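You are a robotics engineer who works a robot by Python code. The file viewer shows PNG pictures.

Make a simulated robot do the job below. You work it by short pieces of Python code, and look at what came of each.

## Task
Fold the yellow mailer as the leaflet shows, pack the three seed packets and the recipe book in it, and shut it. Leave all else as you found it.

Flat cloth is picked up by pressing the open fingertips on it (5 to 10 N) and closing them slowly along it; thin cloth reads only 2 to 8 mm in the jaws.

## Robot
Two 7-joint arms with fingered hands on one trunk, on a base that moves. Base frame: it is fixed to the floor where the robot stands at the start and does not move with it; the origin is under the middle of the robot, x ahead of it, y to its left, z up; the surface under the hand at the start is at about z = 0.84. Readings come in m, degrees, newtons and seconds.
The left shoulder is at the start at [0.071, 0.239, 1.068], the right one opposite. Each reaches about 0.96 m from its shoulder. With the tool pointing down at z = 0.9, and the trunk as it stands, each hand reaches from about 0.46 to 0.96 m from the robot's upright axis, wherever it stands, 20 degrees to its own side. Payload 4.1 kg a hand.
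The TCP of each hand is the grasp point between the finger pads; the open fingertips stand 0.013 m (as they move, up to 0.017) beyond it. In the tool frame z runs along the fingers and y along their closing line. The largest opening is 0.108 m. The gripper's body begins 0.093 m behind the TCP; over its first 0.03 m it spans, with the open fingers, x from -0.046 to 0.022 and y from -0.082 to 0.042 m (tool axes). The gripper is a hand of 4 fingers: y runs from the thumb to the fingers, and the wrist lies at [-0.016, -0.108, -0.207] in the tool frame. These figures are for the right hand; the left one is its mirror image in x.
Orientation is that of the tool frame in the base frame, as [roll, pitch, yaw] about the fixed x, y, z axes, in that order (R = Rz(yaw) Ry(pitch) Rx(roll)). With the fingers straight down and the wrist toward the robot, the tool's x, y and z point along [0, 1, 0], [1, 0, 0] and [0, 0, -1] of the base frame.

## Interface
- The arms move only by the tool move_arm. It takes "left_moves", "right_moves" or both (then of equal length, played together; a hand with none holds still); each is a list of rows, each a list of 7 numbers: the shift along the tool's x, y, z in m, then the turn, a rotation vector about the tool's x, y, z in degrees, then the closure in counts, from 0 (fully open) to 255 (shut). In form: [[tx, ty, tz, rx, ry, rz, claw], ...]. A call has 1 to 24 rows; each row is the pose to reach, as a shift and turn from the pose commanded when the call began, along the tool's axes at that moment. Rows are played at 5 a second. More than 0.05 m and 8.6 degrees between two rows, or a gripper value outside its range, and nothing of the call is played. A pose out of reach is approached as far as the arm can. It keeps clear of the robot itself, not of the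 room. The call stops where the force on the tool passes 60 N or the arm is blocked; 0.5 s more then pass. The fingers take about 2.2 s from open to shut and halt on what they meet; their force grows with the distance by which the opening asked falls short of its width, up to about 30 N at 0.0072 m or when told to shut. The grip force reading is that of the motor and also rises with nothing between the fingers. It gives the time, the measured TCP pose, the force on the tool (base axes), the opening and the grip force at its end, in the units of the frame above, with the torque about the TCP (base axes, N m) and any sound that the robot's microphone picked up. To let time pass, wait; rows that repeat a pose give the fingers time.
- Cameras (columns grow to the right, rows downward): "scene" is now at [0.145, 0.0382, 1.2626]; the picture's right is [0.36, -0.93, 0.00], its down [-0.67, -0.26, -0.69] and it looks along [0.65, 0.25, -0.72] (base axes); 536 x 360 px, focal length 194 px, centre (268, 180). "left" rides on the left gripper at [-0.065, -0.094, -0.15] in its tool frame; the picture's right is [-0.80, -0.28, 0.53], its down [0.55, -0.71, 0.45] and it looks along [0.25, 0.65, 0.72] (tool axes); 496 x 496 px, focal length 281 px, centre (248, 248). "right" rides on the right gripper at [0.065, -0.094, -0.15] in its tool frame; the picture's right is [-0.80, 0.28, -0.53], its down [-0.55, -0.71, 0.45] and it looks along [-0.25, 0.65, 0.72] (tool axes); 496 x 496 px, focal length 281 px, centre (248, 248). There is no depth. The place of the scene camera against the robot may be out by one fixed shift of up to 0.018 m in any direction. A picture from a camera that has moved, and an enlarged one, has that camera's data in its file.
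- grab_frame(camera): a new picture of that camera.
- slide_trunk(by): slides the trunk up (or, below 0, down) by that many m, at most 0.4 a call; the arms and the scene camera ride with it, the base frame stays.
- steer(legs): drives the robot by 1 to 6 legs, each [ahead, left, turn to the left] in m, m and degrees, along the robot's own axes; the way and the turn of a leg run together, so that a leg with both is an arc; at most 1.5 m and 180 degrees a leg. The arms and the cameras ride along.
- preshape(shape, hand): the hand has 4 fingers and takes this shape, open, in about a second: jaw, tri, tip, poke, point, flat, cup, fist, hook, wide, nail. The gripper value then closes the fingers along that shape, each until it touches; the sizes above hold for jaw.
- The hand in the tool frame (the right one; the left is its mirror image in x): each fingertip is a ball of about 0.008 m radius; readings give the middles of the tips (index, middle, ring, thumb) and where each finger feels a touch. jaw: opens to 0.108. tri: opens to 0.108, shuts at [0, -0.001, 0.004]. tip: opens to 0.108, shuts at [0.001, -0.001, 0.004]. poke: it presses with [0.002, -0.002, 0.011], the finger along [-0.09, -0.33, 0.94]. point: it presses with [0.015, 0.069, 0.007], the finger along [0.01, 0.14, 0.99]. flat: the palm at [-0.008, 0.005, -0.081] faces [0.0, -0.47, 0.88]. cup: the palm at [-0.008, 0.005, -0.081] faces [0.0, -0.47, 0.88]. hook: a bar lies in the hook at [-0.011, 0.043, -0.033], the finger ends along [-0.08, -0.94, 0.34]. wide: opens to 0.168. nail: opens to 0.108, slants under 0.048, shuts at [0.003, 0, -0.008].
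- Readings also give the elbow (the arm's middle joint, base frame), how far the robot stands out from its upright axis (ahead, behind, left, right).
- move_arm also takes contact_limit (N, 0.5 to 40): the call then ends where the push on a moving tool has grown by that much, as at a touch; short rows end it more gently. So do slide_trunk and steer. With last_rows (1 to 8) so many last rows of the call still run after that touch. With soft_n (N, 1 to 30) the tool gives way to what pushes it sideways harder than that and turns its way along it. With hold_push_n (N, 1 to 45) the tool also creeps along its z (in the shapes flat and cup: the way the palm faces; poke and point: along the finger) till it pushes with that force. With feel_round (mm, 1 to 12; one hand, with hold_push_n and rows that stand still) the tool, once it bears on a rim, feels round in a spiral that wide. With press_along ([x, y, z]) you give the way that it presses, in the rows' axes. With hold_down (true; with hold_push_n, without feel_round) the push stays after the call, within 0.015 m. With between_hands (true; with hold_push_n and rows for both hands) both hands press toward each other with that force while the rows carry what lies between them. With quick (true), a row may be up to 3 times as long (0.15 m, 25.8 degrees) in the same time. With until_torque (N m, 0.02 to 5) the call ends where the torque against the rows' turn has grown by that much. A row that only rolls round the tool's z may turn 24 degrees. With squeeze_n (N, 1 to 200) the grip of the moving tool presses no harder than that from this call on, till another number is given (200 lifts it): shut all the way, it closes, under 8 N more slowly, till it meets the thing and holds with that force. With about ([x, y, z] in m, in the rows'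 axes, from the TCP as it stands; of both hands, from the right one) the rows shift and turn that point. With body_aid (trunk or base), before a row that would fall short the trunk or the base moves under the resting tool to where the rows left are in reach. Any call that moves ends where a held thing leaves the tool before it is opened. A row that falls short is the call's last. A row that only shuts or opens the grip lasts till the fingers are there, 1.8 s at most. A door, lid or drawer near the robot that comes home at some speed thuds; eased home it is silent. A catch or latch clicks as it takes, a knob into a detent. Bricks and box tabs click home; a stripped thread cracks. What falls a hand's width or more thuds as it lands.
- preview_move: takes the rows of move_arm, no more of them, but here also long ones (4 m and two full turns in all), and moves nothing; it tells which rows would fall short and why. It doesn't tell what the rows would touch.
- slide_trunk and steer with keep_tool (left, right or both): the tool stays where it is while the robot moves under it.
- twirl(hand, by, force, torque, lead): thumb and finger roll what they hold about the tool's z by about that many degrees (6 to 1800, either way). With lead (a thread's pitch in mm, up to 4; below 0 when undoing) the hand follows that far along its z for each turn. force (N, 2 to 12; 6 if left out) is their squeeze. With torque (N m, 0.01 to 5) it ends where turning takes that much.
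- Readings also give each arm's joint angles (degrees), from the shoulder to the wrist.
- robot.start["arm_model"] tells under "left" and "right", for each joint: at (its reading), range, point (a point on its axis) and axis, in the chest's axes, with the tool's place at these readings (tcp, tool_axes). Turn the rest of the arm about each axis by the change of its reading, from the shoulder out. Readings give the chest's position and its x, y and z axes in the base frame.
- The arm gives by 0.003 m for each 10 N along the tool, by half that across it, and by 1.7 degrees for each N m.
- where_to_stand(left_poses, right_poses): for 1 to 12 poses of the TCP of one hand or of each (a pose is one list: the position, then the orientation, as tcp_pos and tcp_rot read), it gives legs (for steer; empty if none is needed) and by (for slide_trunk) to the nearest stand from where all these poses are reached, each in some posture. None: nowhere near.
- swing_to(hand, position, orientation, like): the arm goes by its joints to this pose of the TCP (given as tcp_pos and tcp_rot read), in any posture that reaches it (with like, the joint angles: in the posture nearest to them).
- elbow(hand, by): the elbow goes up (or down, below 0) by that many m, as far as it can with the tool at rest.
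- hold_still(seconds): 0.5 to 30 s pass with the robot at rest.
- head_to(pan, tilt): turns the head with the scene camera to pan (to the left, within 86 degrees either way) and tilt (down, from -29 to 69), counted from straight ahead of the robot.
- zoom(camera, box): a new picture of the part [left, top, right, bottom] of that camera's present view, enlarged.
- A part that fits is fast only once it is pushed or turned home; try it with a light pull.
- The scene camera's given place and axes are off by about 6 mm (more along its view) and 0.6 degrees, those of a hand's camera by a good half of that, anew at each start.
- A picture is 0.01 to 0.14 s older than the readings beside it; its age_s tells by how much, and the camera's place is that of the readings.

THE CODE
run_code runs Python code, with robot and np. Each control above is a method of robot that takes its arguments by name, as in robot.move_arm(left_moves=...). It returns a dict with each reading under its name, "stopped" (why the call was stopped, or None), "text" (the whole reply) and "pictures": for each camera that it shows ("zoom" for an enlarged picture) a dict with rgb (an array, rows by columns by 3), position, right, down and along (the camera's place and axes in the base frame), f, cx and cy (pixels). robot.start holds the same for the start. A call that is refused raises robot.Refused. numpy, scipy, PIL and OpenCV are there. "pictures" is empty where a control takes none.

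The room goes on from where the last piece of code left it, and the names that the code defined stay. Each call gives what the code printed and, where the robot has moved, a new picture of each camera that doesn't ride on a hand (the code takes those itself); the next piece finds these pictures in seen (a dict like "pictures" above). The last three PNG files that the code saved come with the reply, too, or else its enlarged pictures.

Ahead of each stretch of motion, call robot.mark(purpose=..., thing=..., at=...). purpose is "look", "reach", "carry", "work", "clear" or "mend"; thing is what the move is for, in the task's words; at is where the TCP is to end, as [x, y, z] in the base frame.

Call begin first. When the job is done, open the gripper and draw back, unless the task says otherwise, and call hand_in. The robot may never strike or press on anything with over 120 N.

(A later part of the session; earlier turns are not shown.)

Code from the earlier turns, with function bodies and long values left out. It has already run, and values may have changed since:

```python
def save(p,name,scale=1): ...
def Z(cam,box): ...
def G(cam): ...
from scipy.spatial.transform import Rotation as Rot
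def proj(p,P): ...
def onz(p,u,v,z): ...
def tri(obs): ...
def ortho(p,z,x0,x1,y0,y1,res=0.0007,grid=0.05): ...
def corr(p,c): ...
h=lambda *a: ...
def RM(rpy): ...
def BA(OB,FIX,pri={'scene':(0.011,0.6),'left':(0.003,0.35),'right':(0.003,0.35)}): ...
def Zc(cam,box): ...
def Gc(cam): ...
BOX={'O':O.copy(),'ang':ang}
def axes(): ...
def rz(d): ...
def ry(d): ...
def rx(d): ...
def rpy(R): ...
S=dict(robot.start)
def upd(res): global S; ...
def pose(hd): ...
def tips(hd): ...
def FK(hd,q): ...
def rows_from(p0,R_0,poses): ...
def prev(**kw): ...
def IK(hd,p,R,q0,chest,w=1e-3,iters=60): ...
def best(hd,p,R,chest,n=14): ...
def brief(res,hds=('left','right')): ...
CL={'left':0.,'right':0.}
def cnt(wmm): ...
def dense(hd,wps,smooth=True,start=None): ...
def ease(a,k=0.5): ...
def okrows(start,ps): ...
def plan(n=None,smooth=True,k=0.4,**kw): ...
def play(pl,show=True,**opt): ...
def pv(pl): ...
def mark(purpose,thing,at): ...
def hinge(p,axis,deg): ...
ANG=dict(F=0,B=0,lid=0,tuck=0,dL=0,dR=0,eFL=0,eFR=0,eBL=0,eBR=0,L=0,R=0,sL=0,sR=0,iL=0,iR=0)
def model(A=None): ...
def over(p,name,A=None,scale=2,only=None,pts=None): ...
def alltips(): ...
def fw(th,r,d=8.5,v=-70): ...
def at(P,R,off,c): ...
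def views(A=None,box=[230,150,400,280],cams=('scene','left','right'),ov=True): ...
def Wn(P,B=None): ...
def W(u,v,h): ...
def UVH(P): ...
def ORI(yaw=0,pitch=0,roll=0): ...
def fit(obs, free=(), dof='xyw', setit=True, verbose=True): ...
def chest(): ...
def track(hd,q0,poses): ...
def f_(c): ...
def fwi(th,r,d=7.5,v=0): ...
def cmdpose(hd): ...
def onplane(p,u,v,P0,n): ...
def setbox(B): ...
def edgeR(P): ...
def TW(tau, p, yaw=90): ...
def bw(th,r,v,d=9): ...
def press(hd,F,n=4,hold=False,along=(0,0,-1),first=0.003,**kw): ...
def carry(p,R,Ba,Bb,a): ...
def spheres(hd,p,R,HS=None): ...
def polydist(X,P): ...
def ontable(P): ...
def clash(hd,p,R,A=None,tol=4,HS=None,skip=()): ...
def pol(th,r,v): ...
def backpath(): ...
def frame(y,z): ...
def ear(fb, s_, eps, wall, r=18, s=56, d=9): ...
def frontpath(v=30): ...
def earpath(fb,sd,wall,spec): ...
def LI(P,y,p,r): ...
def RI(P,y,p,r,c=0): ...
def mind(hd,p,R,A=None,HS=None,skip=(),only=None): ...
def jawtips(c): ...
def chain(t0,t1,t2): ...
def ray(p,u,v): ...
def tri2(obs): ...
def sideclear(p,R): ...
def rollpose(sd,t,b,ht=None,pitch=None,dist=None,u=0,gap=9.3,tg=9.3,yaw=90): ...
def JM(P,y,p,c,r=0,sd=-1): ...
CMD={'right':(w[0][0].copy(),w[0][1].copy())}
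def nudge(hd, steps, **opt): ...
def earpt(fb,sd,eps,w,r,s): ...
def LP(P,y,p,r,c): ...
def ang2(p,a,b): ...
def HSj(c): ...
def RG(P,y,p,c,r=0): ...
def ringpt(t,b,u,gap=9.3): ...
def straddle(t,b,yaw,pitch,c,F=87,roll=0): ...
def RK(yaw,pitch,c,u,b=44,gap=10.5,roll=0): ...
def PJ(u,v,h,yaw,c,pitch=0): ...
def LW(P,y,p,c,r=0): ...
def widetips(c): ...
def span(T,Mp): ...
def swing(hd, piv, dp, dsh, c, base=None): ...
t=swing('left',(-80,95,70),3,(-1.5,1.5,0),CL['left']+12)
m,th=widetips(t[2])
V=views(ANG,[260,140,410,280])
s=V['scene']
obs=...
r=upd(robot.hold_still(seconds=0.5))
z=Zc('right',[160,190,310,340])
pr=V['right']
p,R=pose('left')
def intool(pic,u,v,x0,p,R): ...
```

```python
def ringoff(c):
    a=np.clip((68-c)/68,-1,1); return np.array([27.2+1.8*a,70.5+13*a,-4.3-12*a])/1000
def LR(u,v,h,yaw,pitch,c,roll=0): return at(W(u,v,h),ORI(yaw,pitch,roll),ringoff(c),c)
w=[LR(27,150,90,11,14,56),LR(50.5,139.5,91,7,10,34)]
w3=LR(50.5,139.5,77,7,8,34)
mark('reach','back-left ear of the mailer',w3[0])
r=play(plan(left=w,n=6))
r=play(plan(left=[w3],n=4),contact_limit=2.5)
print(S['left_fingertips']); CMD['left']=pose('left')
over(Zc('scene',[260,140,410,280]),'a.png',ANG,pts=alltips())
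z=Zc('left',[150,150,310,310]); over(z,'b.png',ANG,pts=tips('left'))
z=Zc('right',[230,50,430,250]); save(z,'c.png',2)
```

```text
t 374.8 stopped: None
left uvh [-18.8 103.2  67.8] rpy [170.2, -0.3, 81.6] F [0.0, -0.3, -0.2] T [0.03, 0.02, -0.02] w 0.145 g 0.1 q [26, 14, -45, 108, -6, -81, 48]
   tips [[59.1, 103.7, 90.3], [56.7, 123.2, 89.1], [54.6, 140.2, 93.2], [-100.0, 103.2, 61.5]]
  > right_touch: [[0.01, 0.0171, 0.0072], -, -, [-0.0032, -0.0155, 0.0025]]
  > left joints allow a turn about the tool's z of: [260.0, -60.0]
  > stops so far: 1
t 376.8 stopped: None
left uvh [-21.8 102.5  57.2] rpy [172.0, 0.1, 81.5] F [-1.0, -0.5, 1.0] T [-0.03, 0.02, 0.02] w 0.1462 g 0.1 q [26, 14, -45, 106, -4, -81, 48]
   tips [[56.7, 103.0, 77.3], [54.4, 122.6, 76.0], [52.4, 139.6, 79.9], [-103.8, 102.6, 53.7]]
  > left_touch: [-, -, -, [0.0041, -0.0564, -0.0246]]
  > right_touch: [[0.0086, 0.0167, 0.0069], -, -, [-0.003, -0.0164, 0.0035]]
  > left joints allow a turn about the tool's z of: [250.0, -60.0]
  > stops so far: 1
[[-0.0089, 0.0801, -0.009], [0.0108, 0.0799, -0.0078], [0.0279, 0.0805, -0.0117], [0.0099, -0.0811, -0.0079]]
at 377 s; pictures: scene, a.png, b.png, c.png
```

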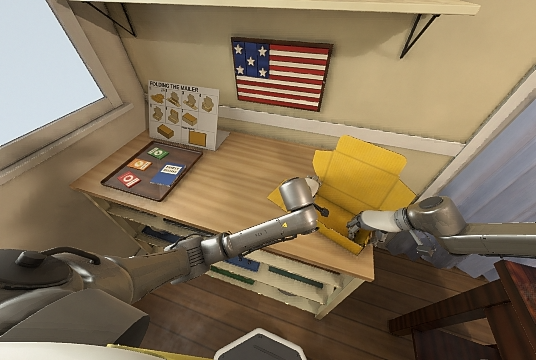

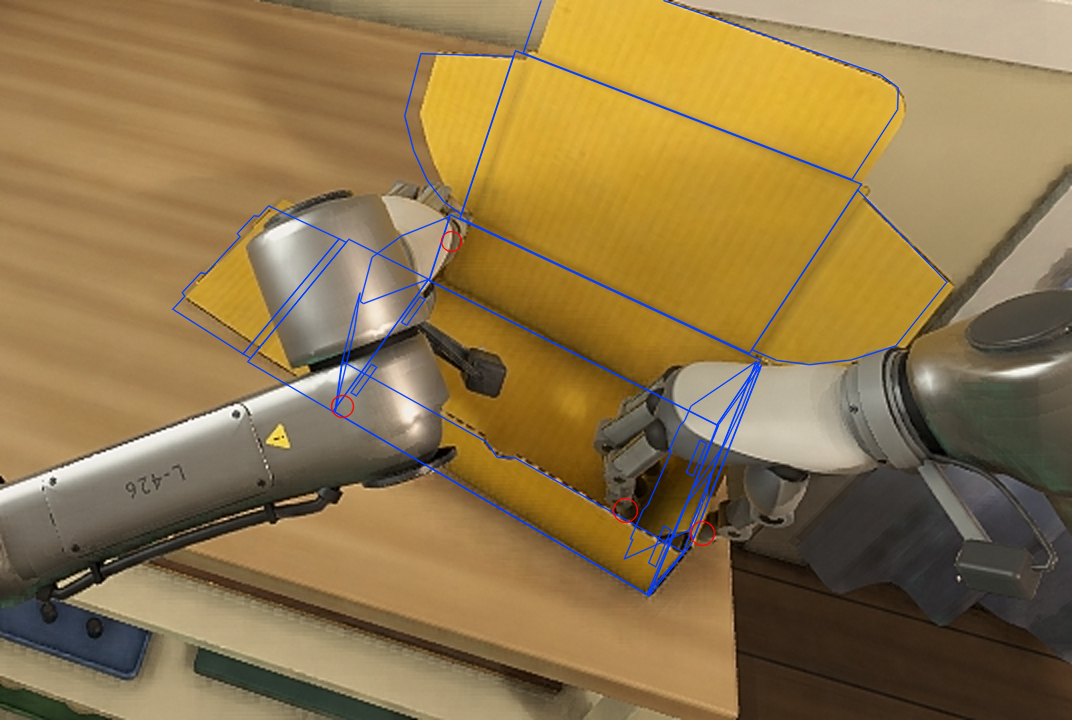

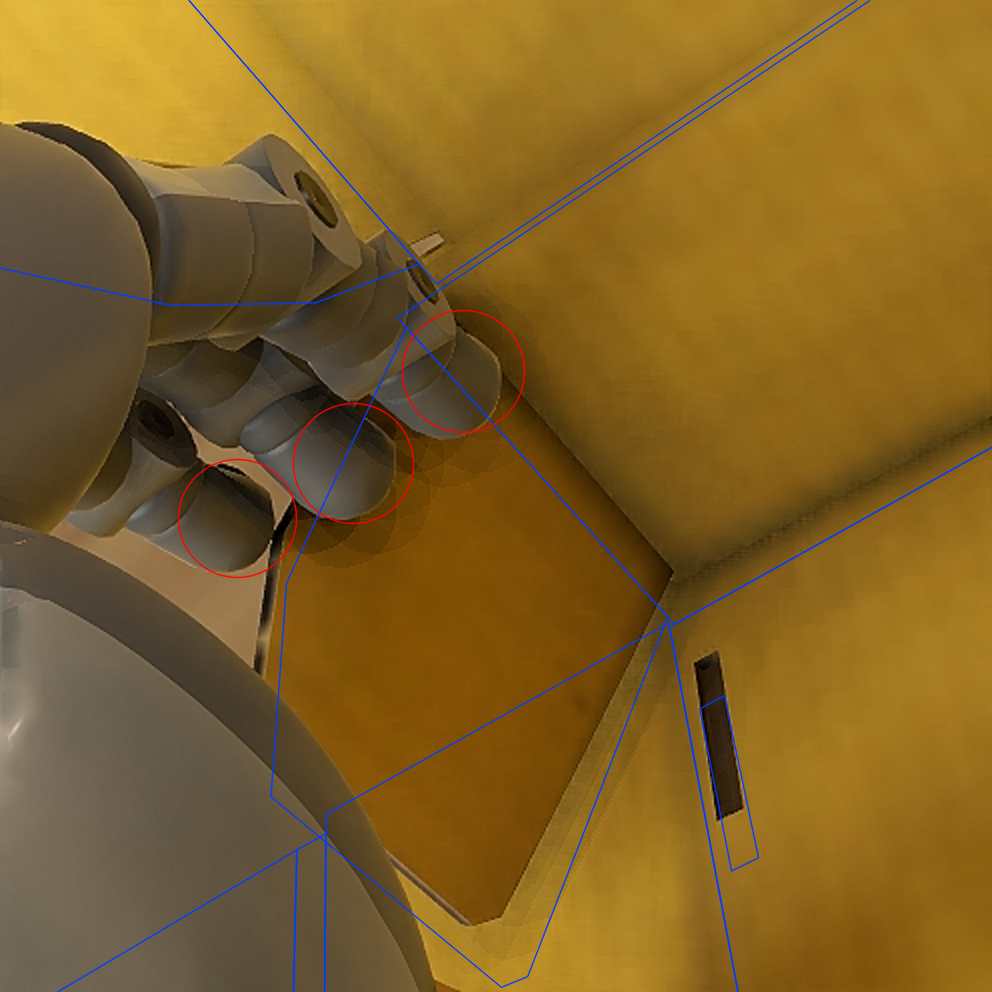

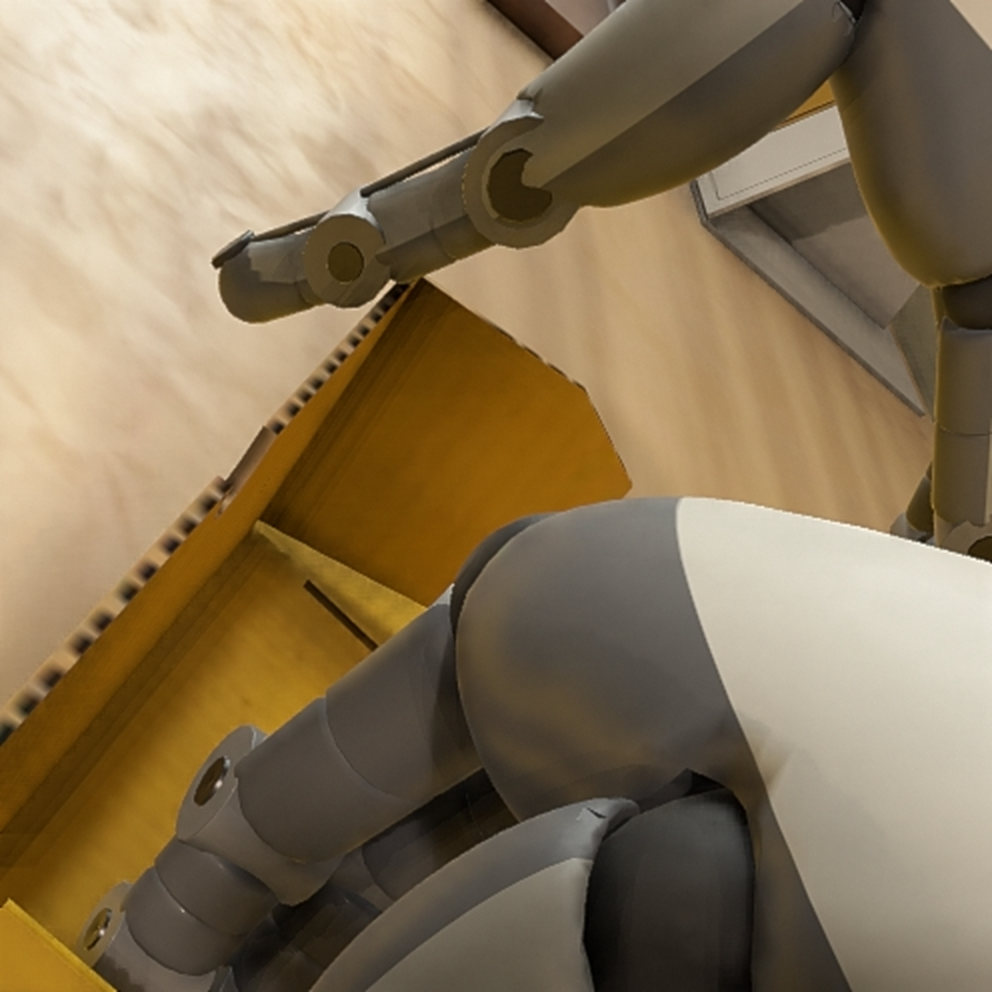

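```python
s=Zc('scene',[260,140,410,280]); save(s,'a.png',2); l=Gc('left'); save(l,'b.png',2)
```

```text
at 377 s; pictures: a.png, b.png
```

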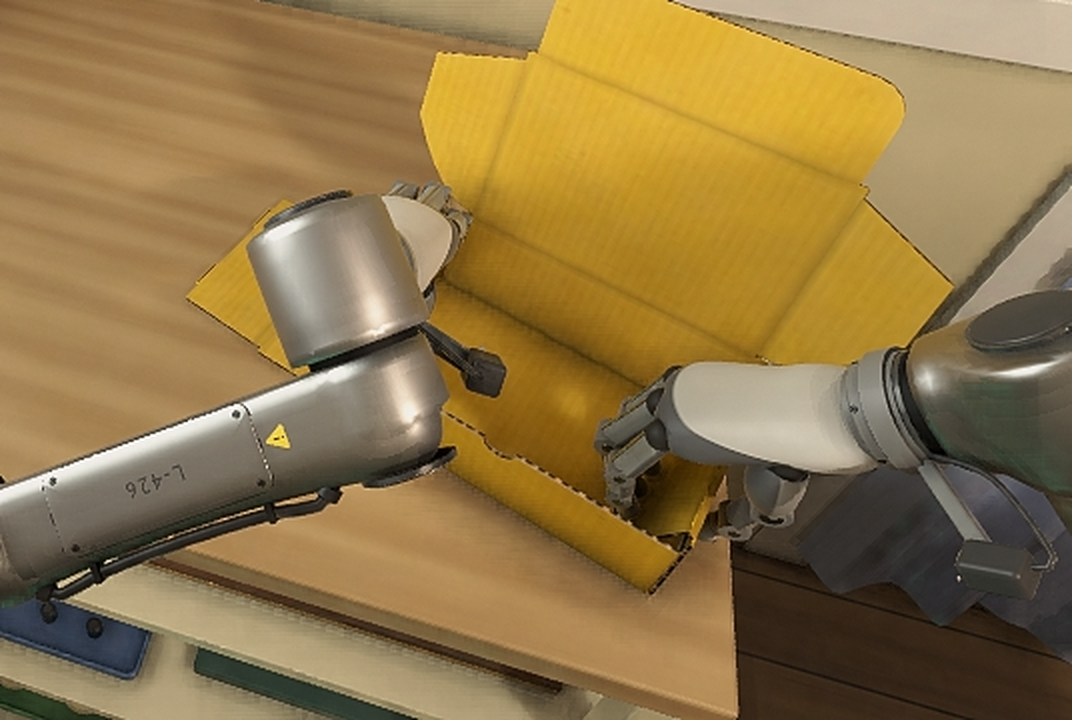

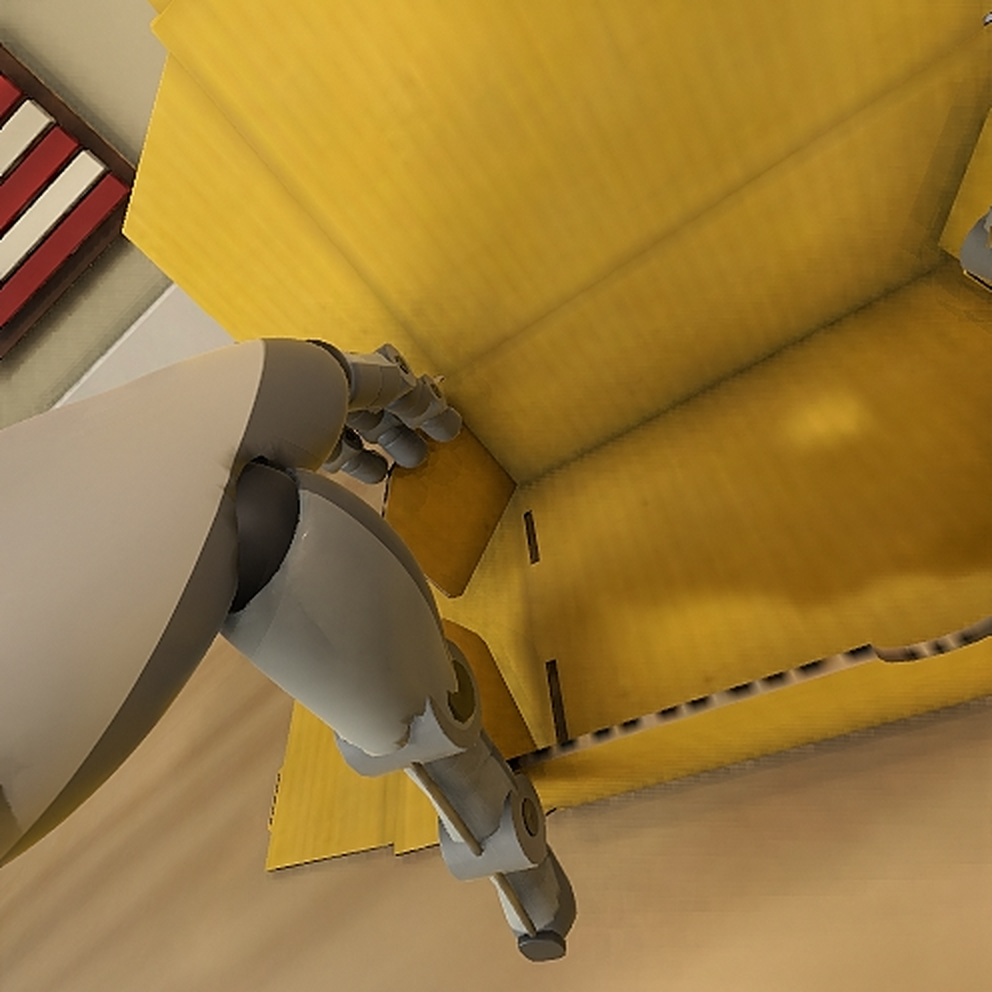

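```python
obs=[(s,285,199,'iL',10),(s,187,299,'iL',1),(s,438,52,'dL',5),(s,868,187,'lid',1),(s,952,285,'dR',5),(s,650,595,'base',0),(s,520,458,'F',2),(s,529,52,'lid',2)]
fit(obs,free=('F','B'),dof='xyw')
brief(S)
for e in (58,62,66):
  print(e,[np.round(UVH(earpt(1,1,e,ANG['B'],69,s_)),1).tolist() for s_ in (30,40,46.5)])
A=dict(ANG); A['eBL']=62
over(l,'b.png',A,pts=tips('left'))
z=Zc('left',[165,200,235,270]); over(z,'a.png',A,pts=tips('left'))
```

```text
O [ 0.6127 -0.0814  0.8415] rpy [  0.       0.     -17.0466] {'F': np.float64(82.4), 'B': np.float64(83.9)} res [3. 3. 4. 5. 6. 2. 3. 3.]
t 376.8 stopped: None
left uvh [-31.  104.8  57.2] rpy [172.0, 0.1, 81.5] F [-1.0, -0.5, 1.0] T [-0.03, 0.02, 0.02] w 0.1462 g 0.1 q [26, 14, -45, 106, -4, -81, 48]
   tips [[47.5, 107.7, 77.3], [44.5, 127.2, 76.0], [42.1, 144.1, 79.9], [-113.0, 102.5, 53.7]]
right uvh [ -42.7 -102.9   34.9] rpy [179.6, -0.1, 171.0] F [-0.2, -0.3, 1.0] T [0.02, 0.0, -0.03] w 0.0304 g 0.4 q [82, 58, -126, 101, -8, 12, 75]
   tips [[-53.9, -81.2, 31.8], [-36.0, -79.8, 31.4], [-17.9, -80.7, 34.8], [-38.9, -126.5, 31.9]]
  > left_touch: [-, -, -, [0.0041, -0.0564, -0.0246]]
  > right_touch: [[0.0086, 0.0167, 0.0069], -, -, [-0.003, -0.0164, 0.0035]]
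  > left joints allow a turn about the tool's z of: [250.0, -60.0]
  > stops so far: 1
58 [[60.1, 132.4, 70.3], [51.6, 137.7, 71.2], [46.2, 141.1, 71.8]]
62 [[59.0, 130.6, 70.4], [50.3, 135.3, 71.4], [44.6, 138.3, 72.0]]
66 [[58.1, 128.7, 70.5], [49.0, 132.8, 71.5], [43.1, 135.4, 72.1]]
at 377 s; pictures: b.png, a.png
```

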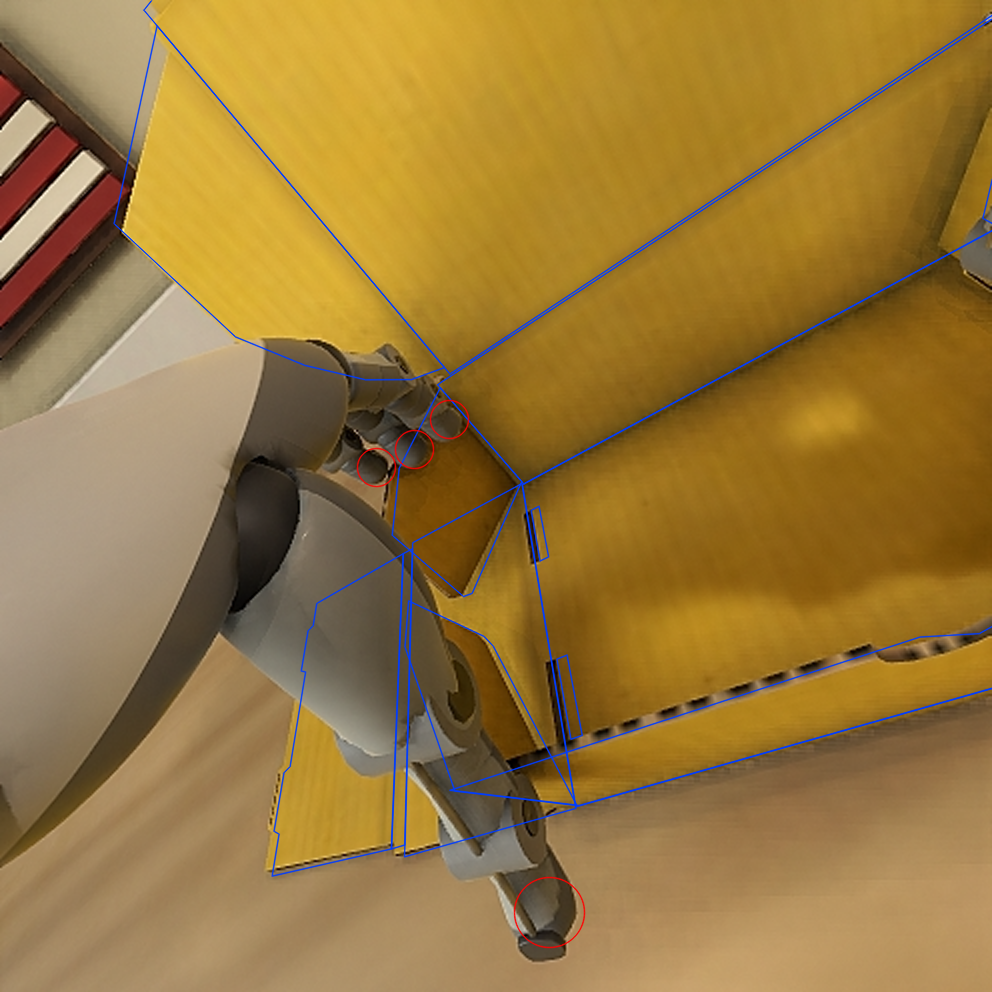

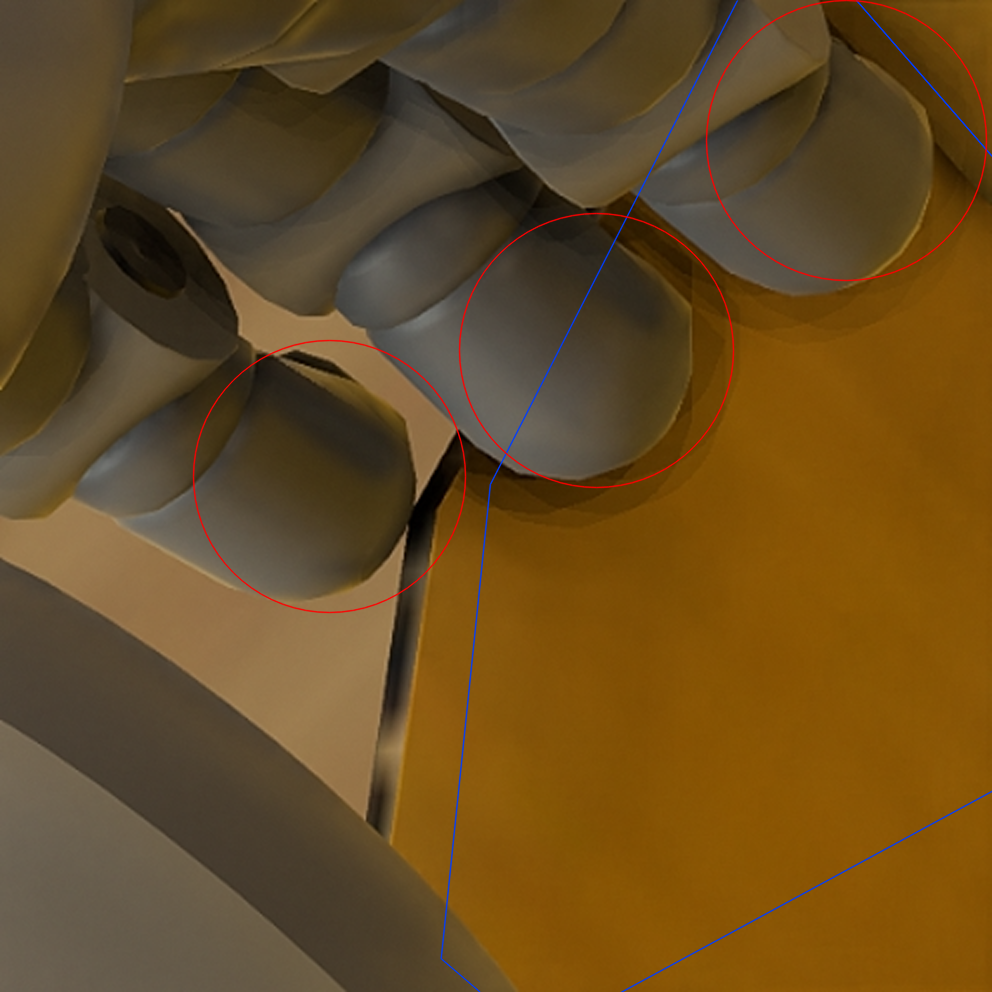

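```python
p,R=pose('left'); C=UVH(p+R@np.array([4,-56,-25])/1000); print(C)
def swing2(base,piv,dp,dy,dsh,c):
    p,R=base; Q=Rot.from_rotvec(np.array([0,0,np.radians(dy)])).as_matrix()@Rot.from_rotvec(R[:,0]*np.radians(dp)).as_matrix(); P=W(*piv)
    return (P+Q@(p-P)+BOX['R']@np.array(dsh)/1000,Q@R,c)
a1=swing2((p,R),C,0,-0.8,(1.5,0,0),20); a2=swing2((p,R),C,0.5,-1.5,(3,0,0),20); a3=swing2((p,R),C,3.4,-1.5,(3,0,0),20)
for a in (a1,a2,a3): print(np.round(UVH(a[0]+a[1]@(ringoff(20)+np.array([0,3,-1])/1000)),1))
mark('work','back wall of the mailer',a3[0])
r=play({'left':[a1,a2,a2]})
r=play(plan(left=[a3],n=4),contact_limit=4); CMD['left']=a3[:2]
print(S['left_fingertips'])
over(Zc('scene',[260,140,410,280]),'a.png',ANG,pts=alltips())
z=Zc('left',[150,170,290,310]); over(z,'b.png',A,pts=tips('left'))
z=Zc('right',[150,50,400,300]); save(z,'c.png',2)
```

```text
[-89.8956 100.0696  74.156 ]
[ 45.9 143.1  82.3]
[ 48.  141.4  81.1]
[ 48.2 141.4  74. ]
t 377.8 stopped: None
left uvh [-27.2 103.8  54.4] rpy [172.5, 0.3, 80.0] F [-0.5, -0.1, -0.5] T [0.03, 0.04, -0.03] w 0.1531 g 0.0 q [26, 14, -45, 106, -2, -80, 46]
   tips [[55.9, 105.8, 78.1], [53.6, 123.9, 77.1], [51.4, 141.4, 82.2], [-112.4, 103.4, 55.6]]
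  > left_touch: [-, -, -, [0.0036, -0.0542, -0.0238]]
  > right_touch: [[0.01, 0.0179, 0.0068], -, -, [-0.0038, -0.0171, 0.0031]]
  > left joints allow a turn about the tool's z of: [250.0, -60.0]
  > stops so far: 1
t 379.0 stopped: None
left uvh [-29.3 103.1  55.6] rpy [175.3, -0.2, 80.1] F [-0.5, -0.4, 0.3] T [-0.01, -0.05, 0.0] w 0.1536 g 0.2 q [28, 14, -45, 106, 0, -83, 46]
   tips [[54.8, 105.1, 75.2], [52.5, 123.2, 74.4], [50.4, 140.7, 79.5], [-115.7, 102.0, 61.1]]
  > left_touch: [-, -, [0.0246, 0.0835, -0.0105], -]
  > right_touch: [[0.0101, 0.0179, 0.0076], -, -, [-0.0032, -0.0164, 0.0032]]
  > left joints allow a turn about the tool's z of: [240.0, -70.0]
  > stops so far: 1
[[-0.0084, 0.085, -0.0127], [0.0099, 0.0849, -0.0118], [0.0275, 0.0855, -0.0169], [0.0097, -0.0851, -0.0125]]
at 379 s; pictures: scene, a.png, b.png, c.png
```

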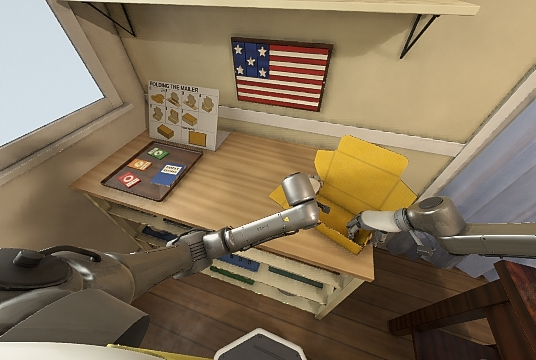

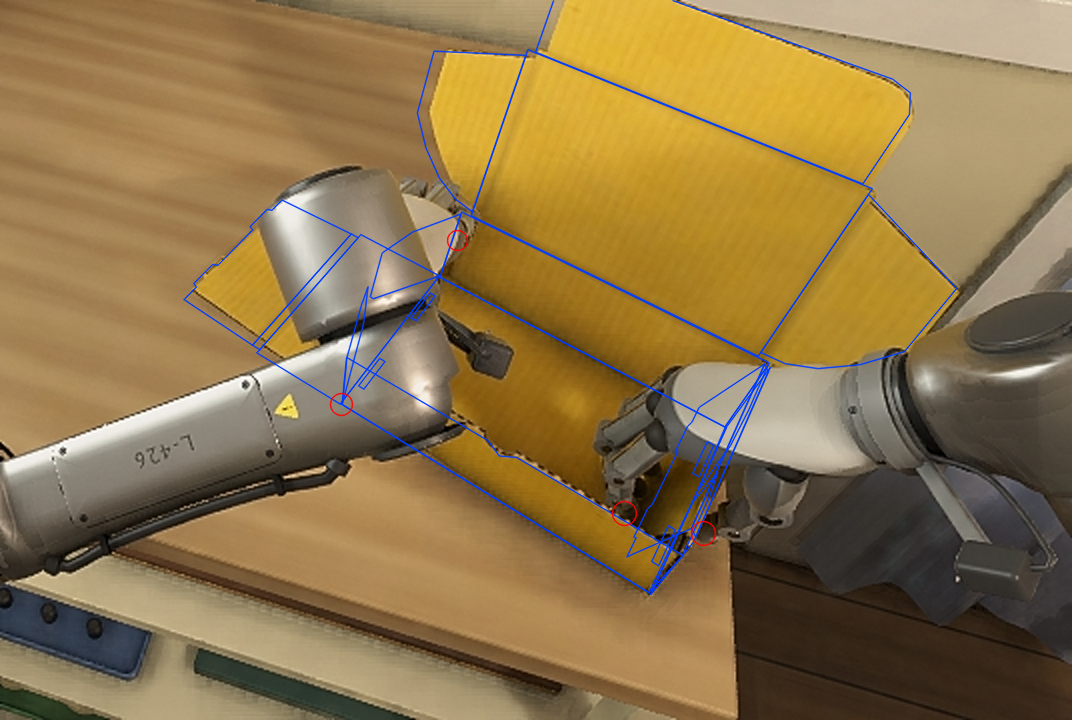

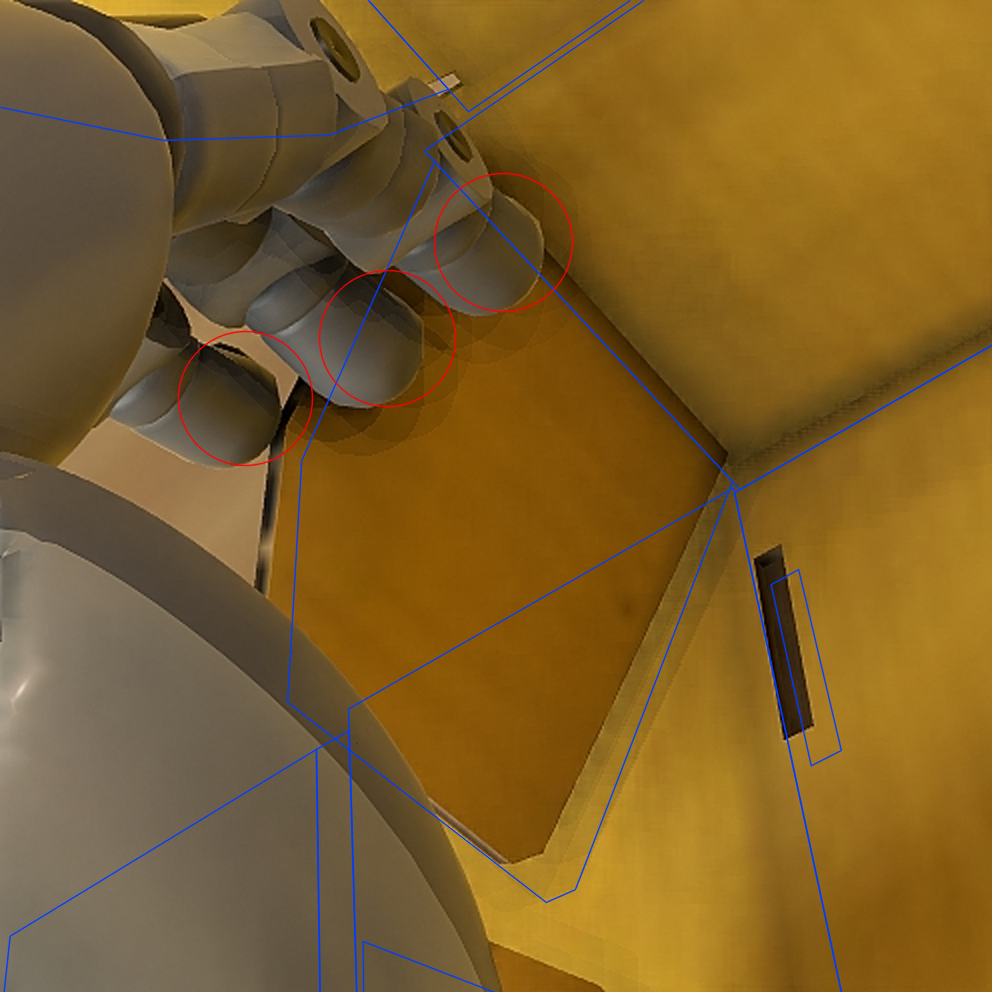

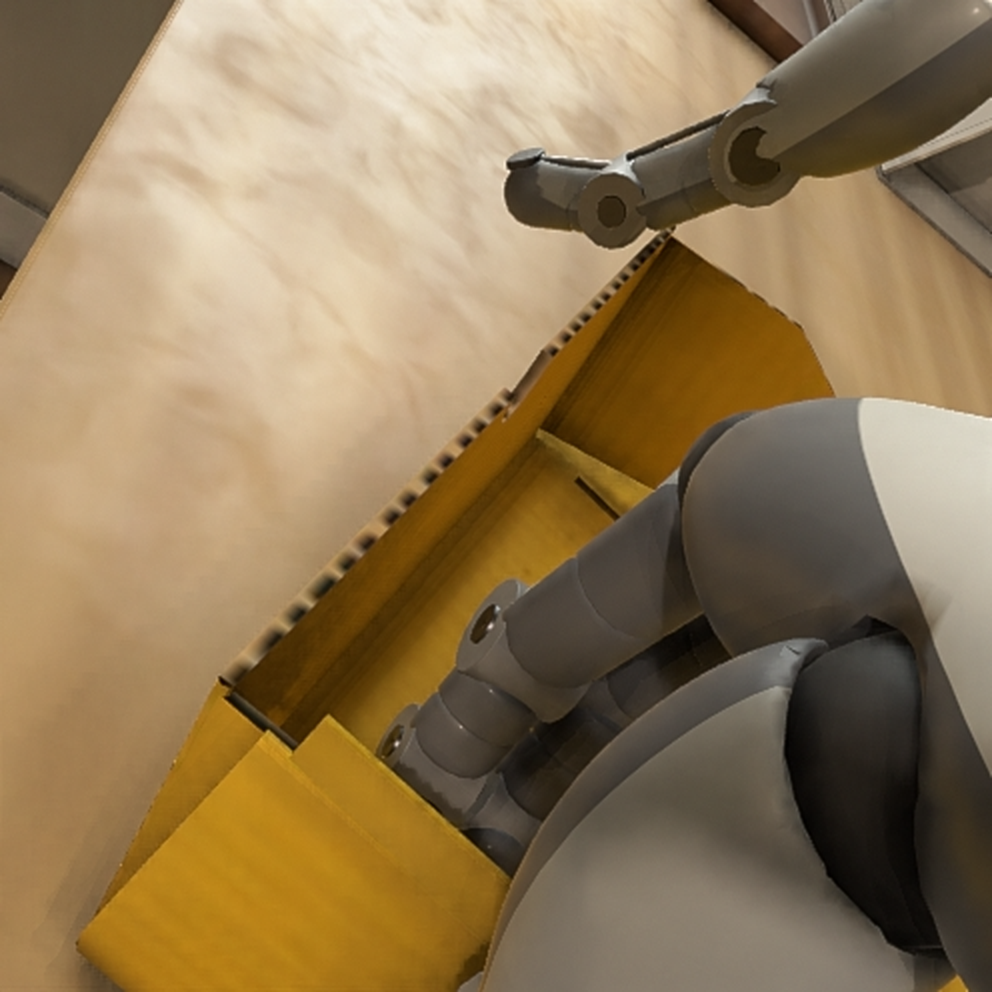

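```python
r=nudge('left',[(0,0,-1,28),(0,0,-1,36),(0,0,-1,45),(0,0,-1,45),(0,0,-1,45),(0,0,-1,45)],contact_limit=8)
print(S['left_fingertips'])
over(Zc('scene',[260,140,410,280]),'a.png',ANG,pts=alltips())
z=Zc('left',[150,170,290,310]); over(z,'b.png',A,pts=tips('left'))
z=Zc('right',[150,50,400,300]); save(z,'c.png',2)
```

```text
t 380.9 stopped: stopped in row 6 (left hand): the held thing left the tool; the commanded pose is now the measured one
left uvh [-28.5 102.5  56.8] rpy [174.8, -0.2, 80.1] F [0.9, 0.0, 0.8] T [0.02, -0.02, 0.05] w 0.14 g 9.9 q [28, 14, -45, 106, 0, -83, 46]
   tips [[42.9, 103.8, 67.3], [43.8, 120.8, 69.1], [44.5, 140.2, 72.4], [-95.0, 102.0, 51.2]]
  > left_mean force: [-0.88, 0.28, 3.67]
  > left_touch: [-, [0.013, 0.083, -0.0053], [0.0222, 0.0753, -0.008], -]
  > right_mean force: [0.44, -0.18, 1.1]
  > right_touch: [[0.0092, 0.0178, 0.0063], -, -, [-0.0035, -0.017, 0.0031]]
  > left joints allow a turn about the tool's z of: [240.0, -60.0]
  > stops so far: 1
  > stopped in row 6 (left hand): the held thing left the tool; the commanded pose is now the measured one
[[-0.0075, 0.0717, -0.004], [0.0092, 0.0748, -0.0055], [0.0284, 0.0782, -0.0084], [0.0078, -0.0663, -0.0004]]
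at 381 s; pictures: scene, a.png, b.png, c.png
```

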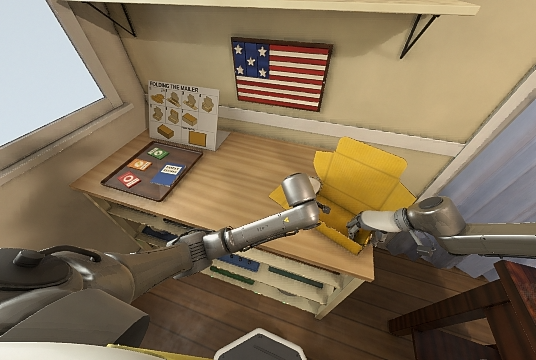

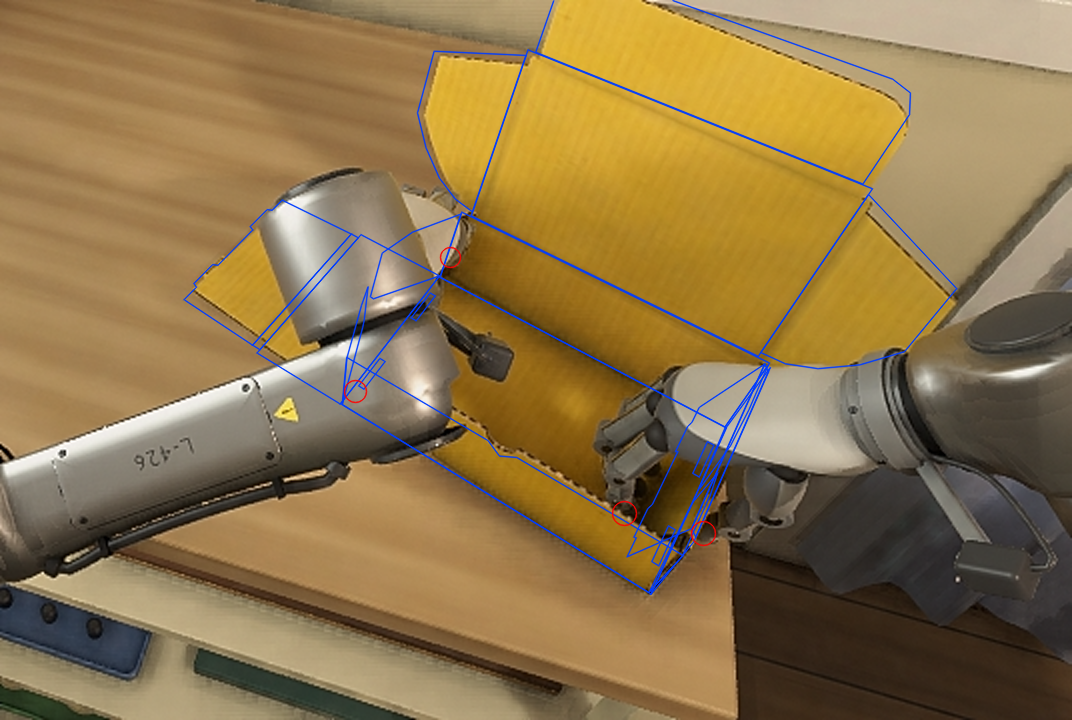

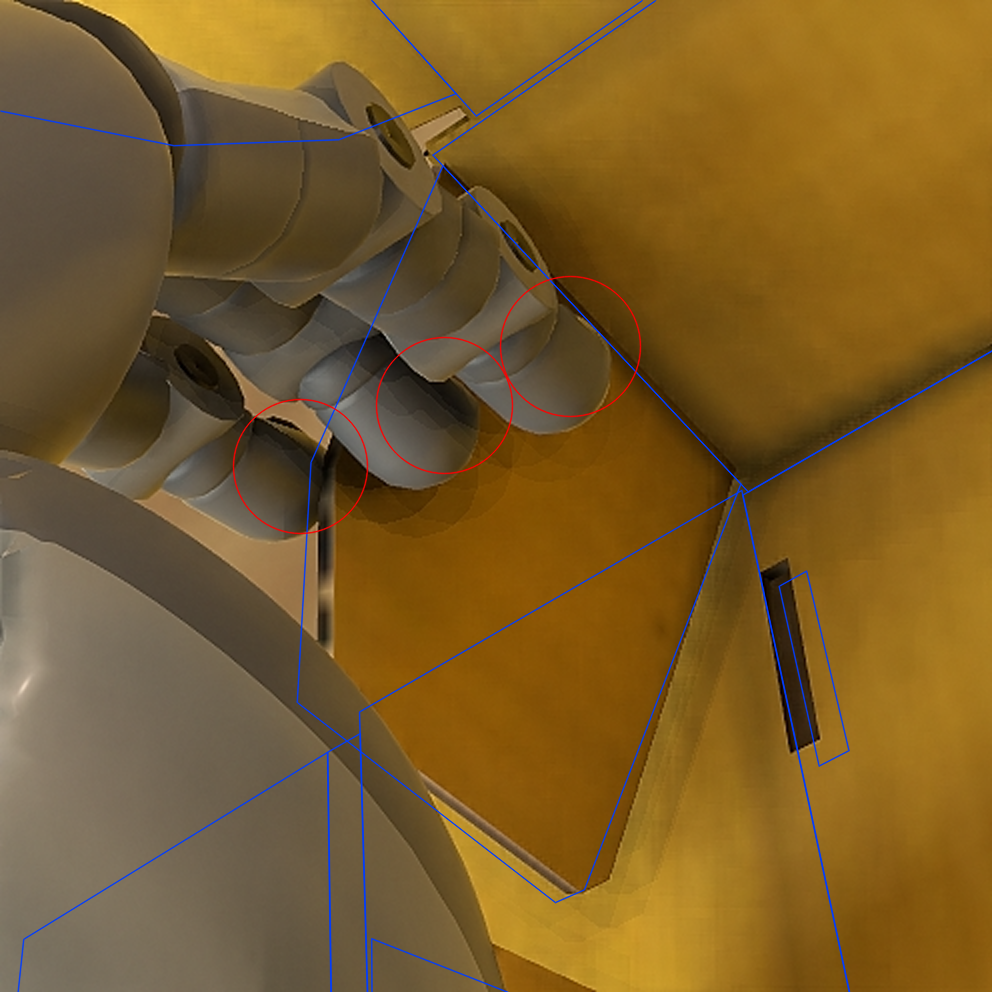

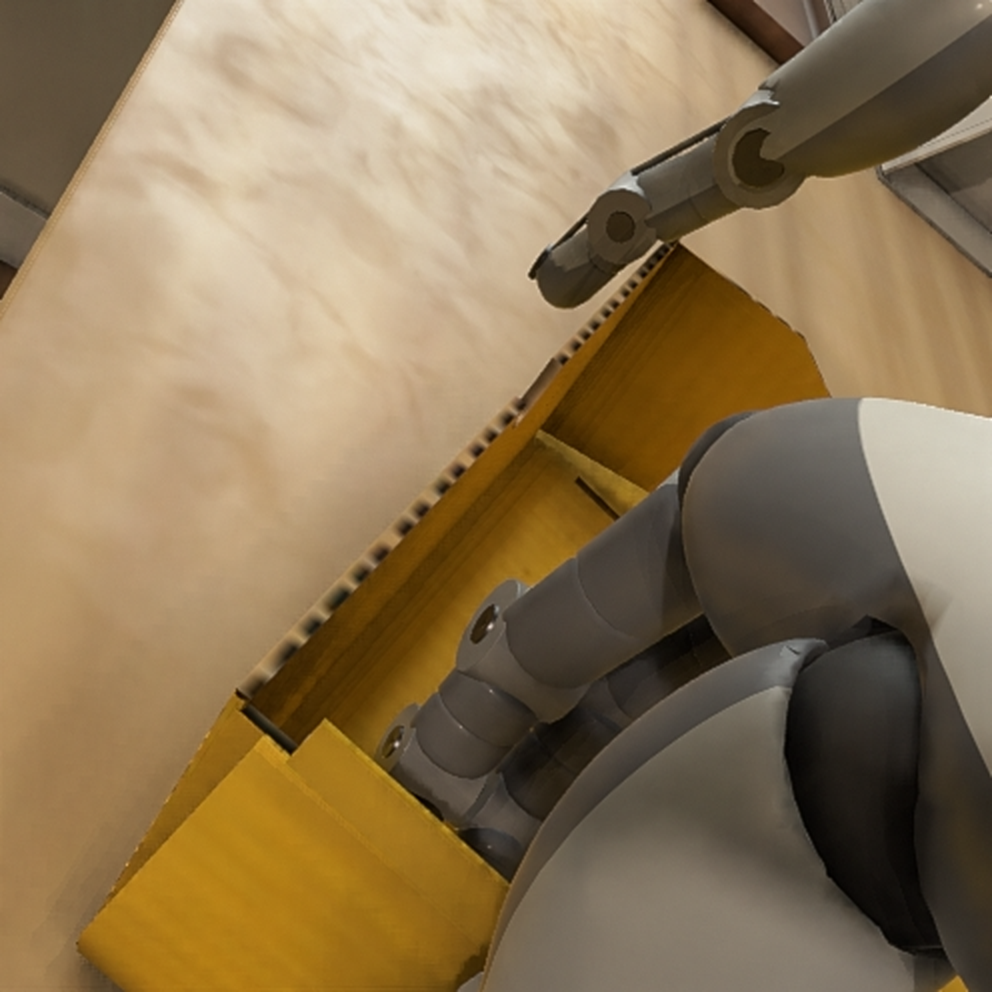

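```python
s=Zc('scene',[260,140,410,280]); save(s,'a.png',2)
obs=[(s,194,291,'iL',1),(s,439,56,'dL',5),(s,866,197,'lid',1),(s,955,298,'dR',5),(s,650,595,'base',0),(s,523,452,'F',2),(s,530,57,'lid',2)]
fit(obs,free=('F','B'),dof='xyw'); brief(S)
over(s,'a.png',ANG,pts=alltips())
l=Gc('left'); save(l,'b.png',2)
z=Zc('right',[150,170,470,490]); save(z,'c.png',2)
```

```text
O [ 0.6157 -0.0833  0.8415] rpy [  0.       0.     -18.0979] {'F': np.float64(84.5), 'B': np.float64(86.5)} res [4. 4. 9. 4. 3. 4. 3.]
t 380.9 stopped: stopped in row 6 (left hand): the held thing left the tool; the commanded pose is now the measured one
left uvh [-33.8 102.8  56.8] rpy [174.8, -0.2, 80.1] F [0.9, 0.0, 0.8] T [0.02, -0.02, 0.05] w 0.14 g 9.9 q [28, 14, -45, 106, 0, -83, 46]
   tips [[37.6, 105.5, 67.3], [38.1, 122.4, 69.1], [38.5, 141.9, 72.4], [-100.3, 101.1, 51.2]]
right uvh [ -44.2 -102.9   34.8] rpy [179.6, -0.1, 171.0] F [-0.5, -1.0, 0.8] T [0.03, -0.01, -0.04] w 0.0303 g 0.4 q [82, 58, -126, 101, -8, 12, 75]
   tips [[-56.6, -81.9, 30.4], [-37.9, -79.7, 31.3], [-19.8, -80.2, 34.7], [-38.7, -126.7, 31.2]]
  > left_mean force: [-0.88, 0.28, 3.67]
  > left_touch: [-, [0.013, 0.083, -0.0053], [0.0222, 0.0753, -0.008], -]
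  > right_mean force: [0.44, -0.18, 1.1]
  > right_touch: [[0.0092, 0.0178, 0.0063], -, -, [-0.0035, -0.017, 0.0031]]
  > left joints allow a turn about the tool's z of: [240.0, -60.0]
  > stops so far: 1
  > stopped in row 6 (left hand): the held thing left the tool; the commanded pose is now the measured one
at 381 s; pictures: a.png, b.png, c.png
```

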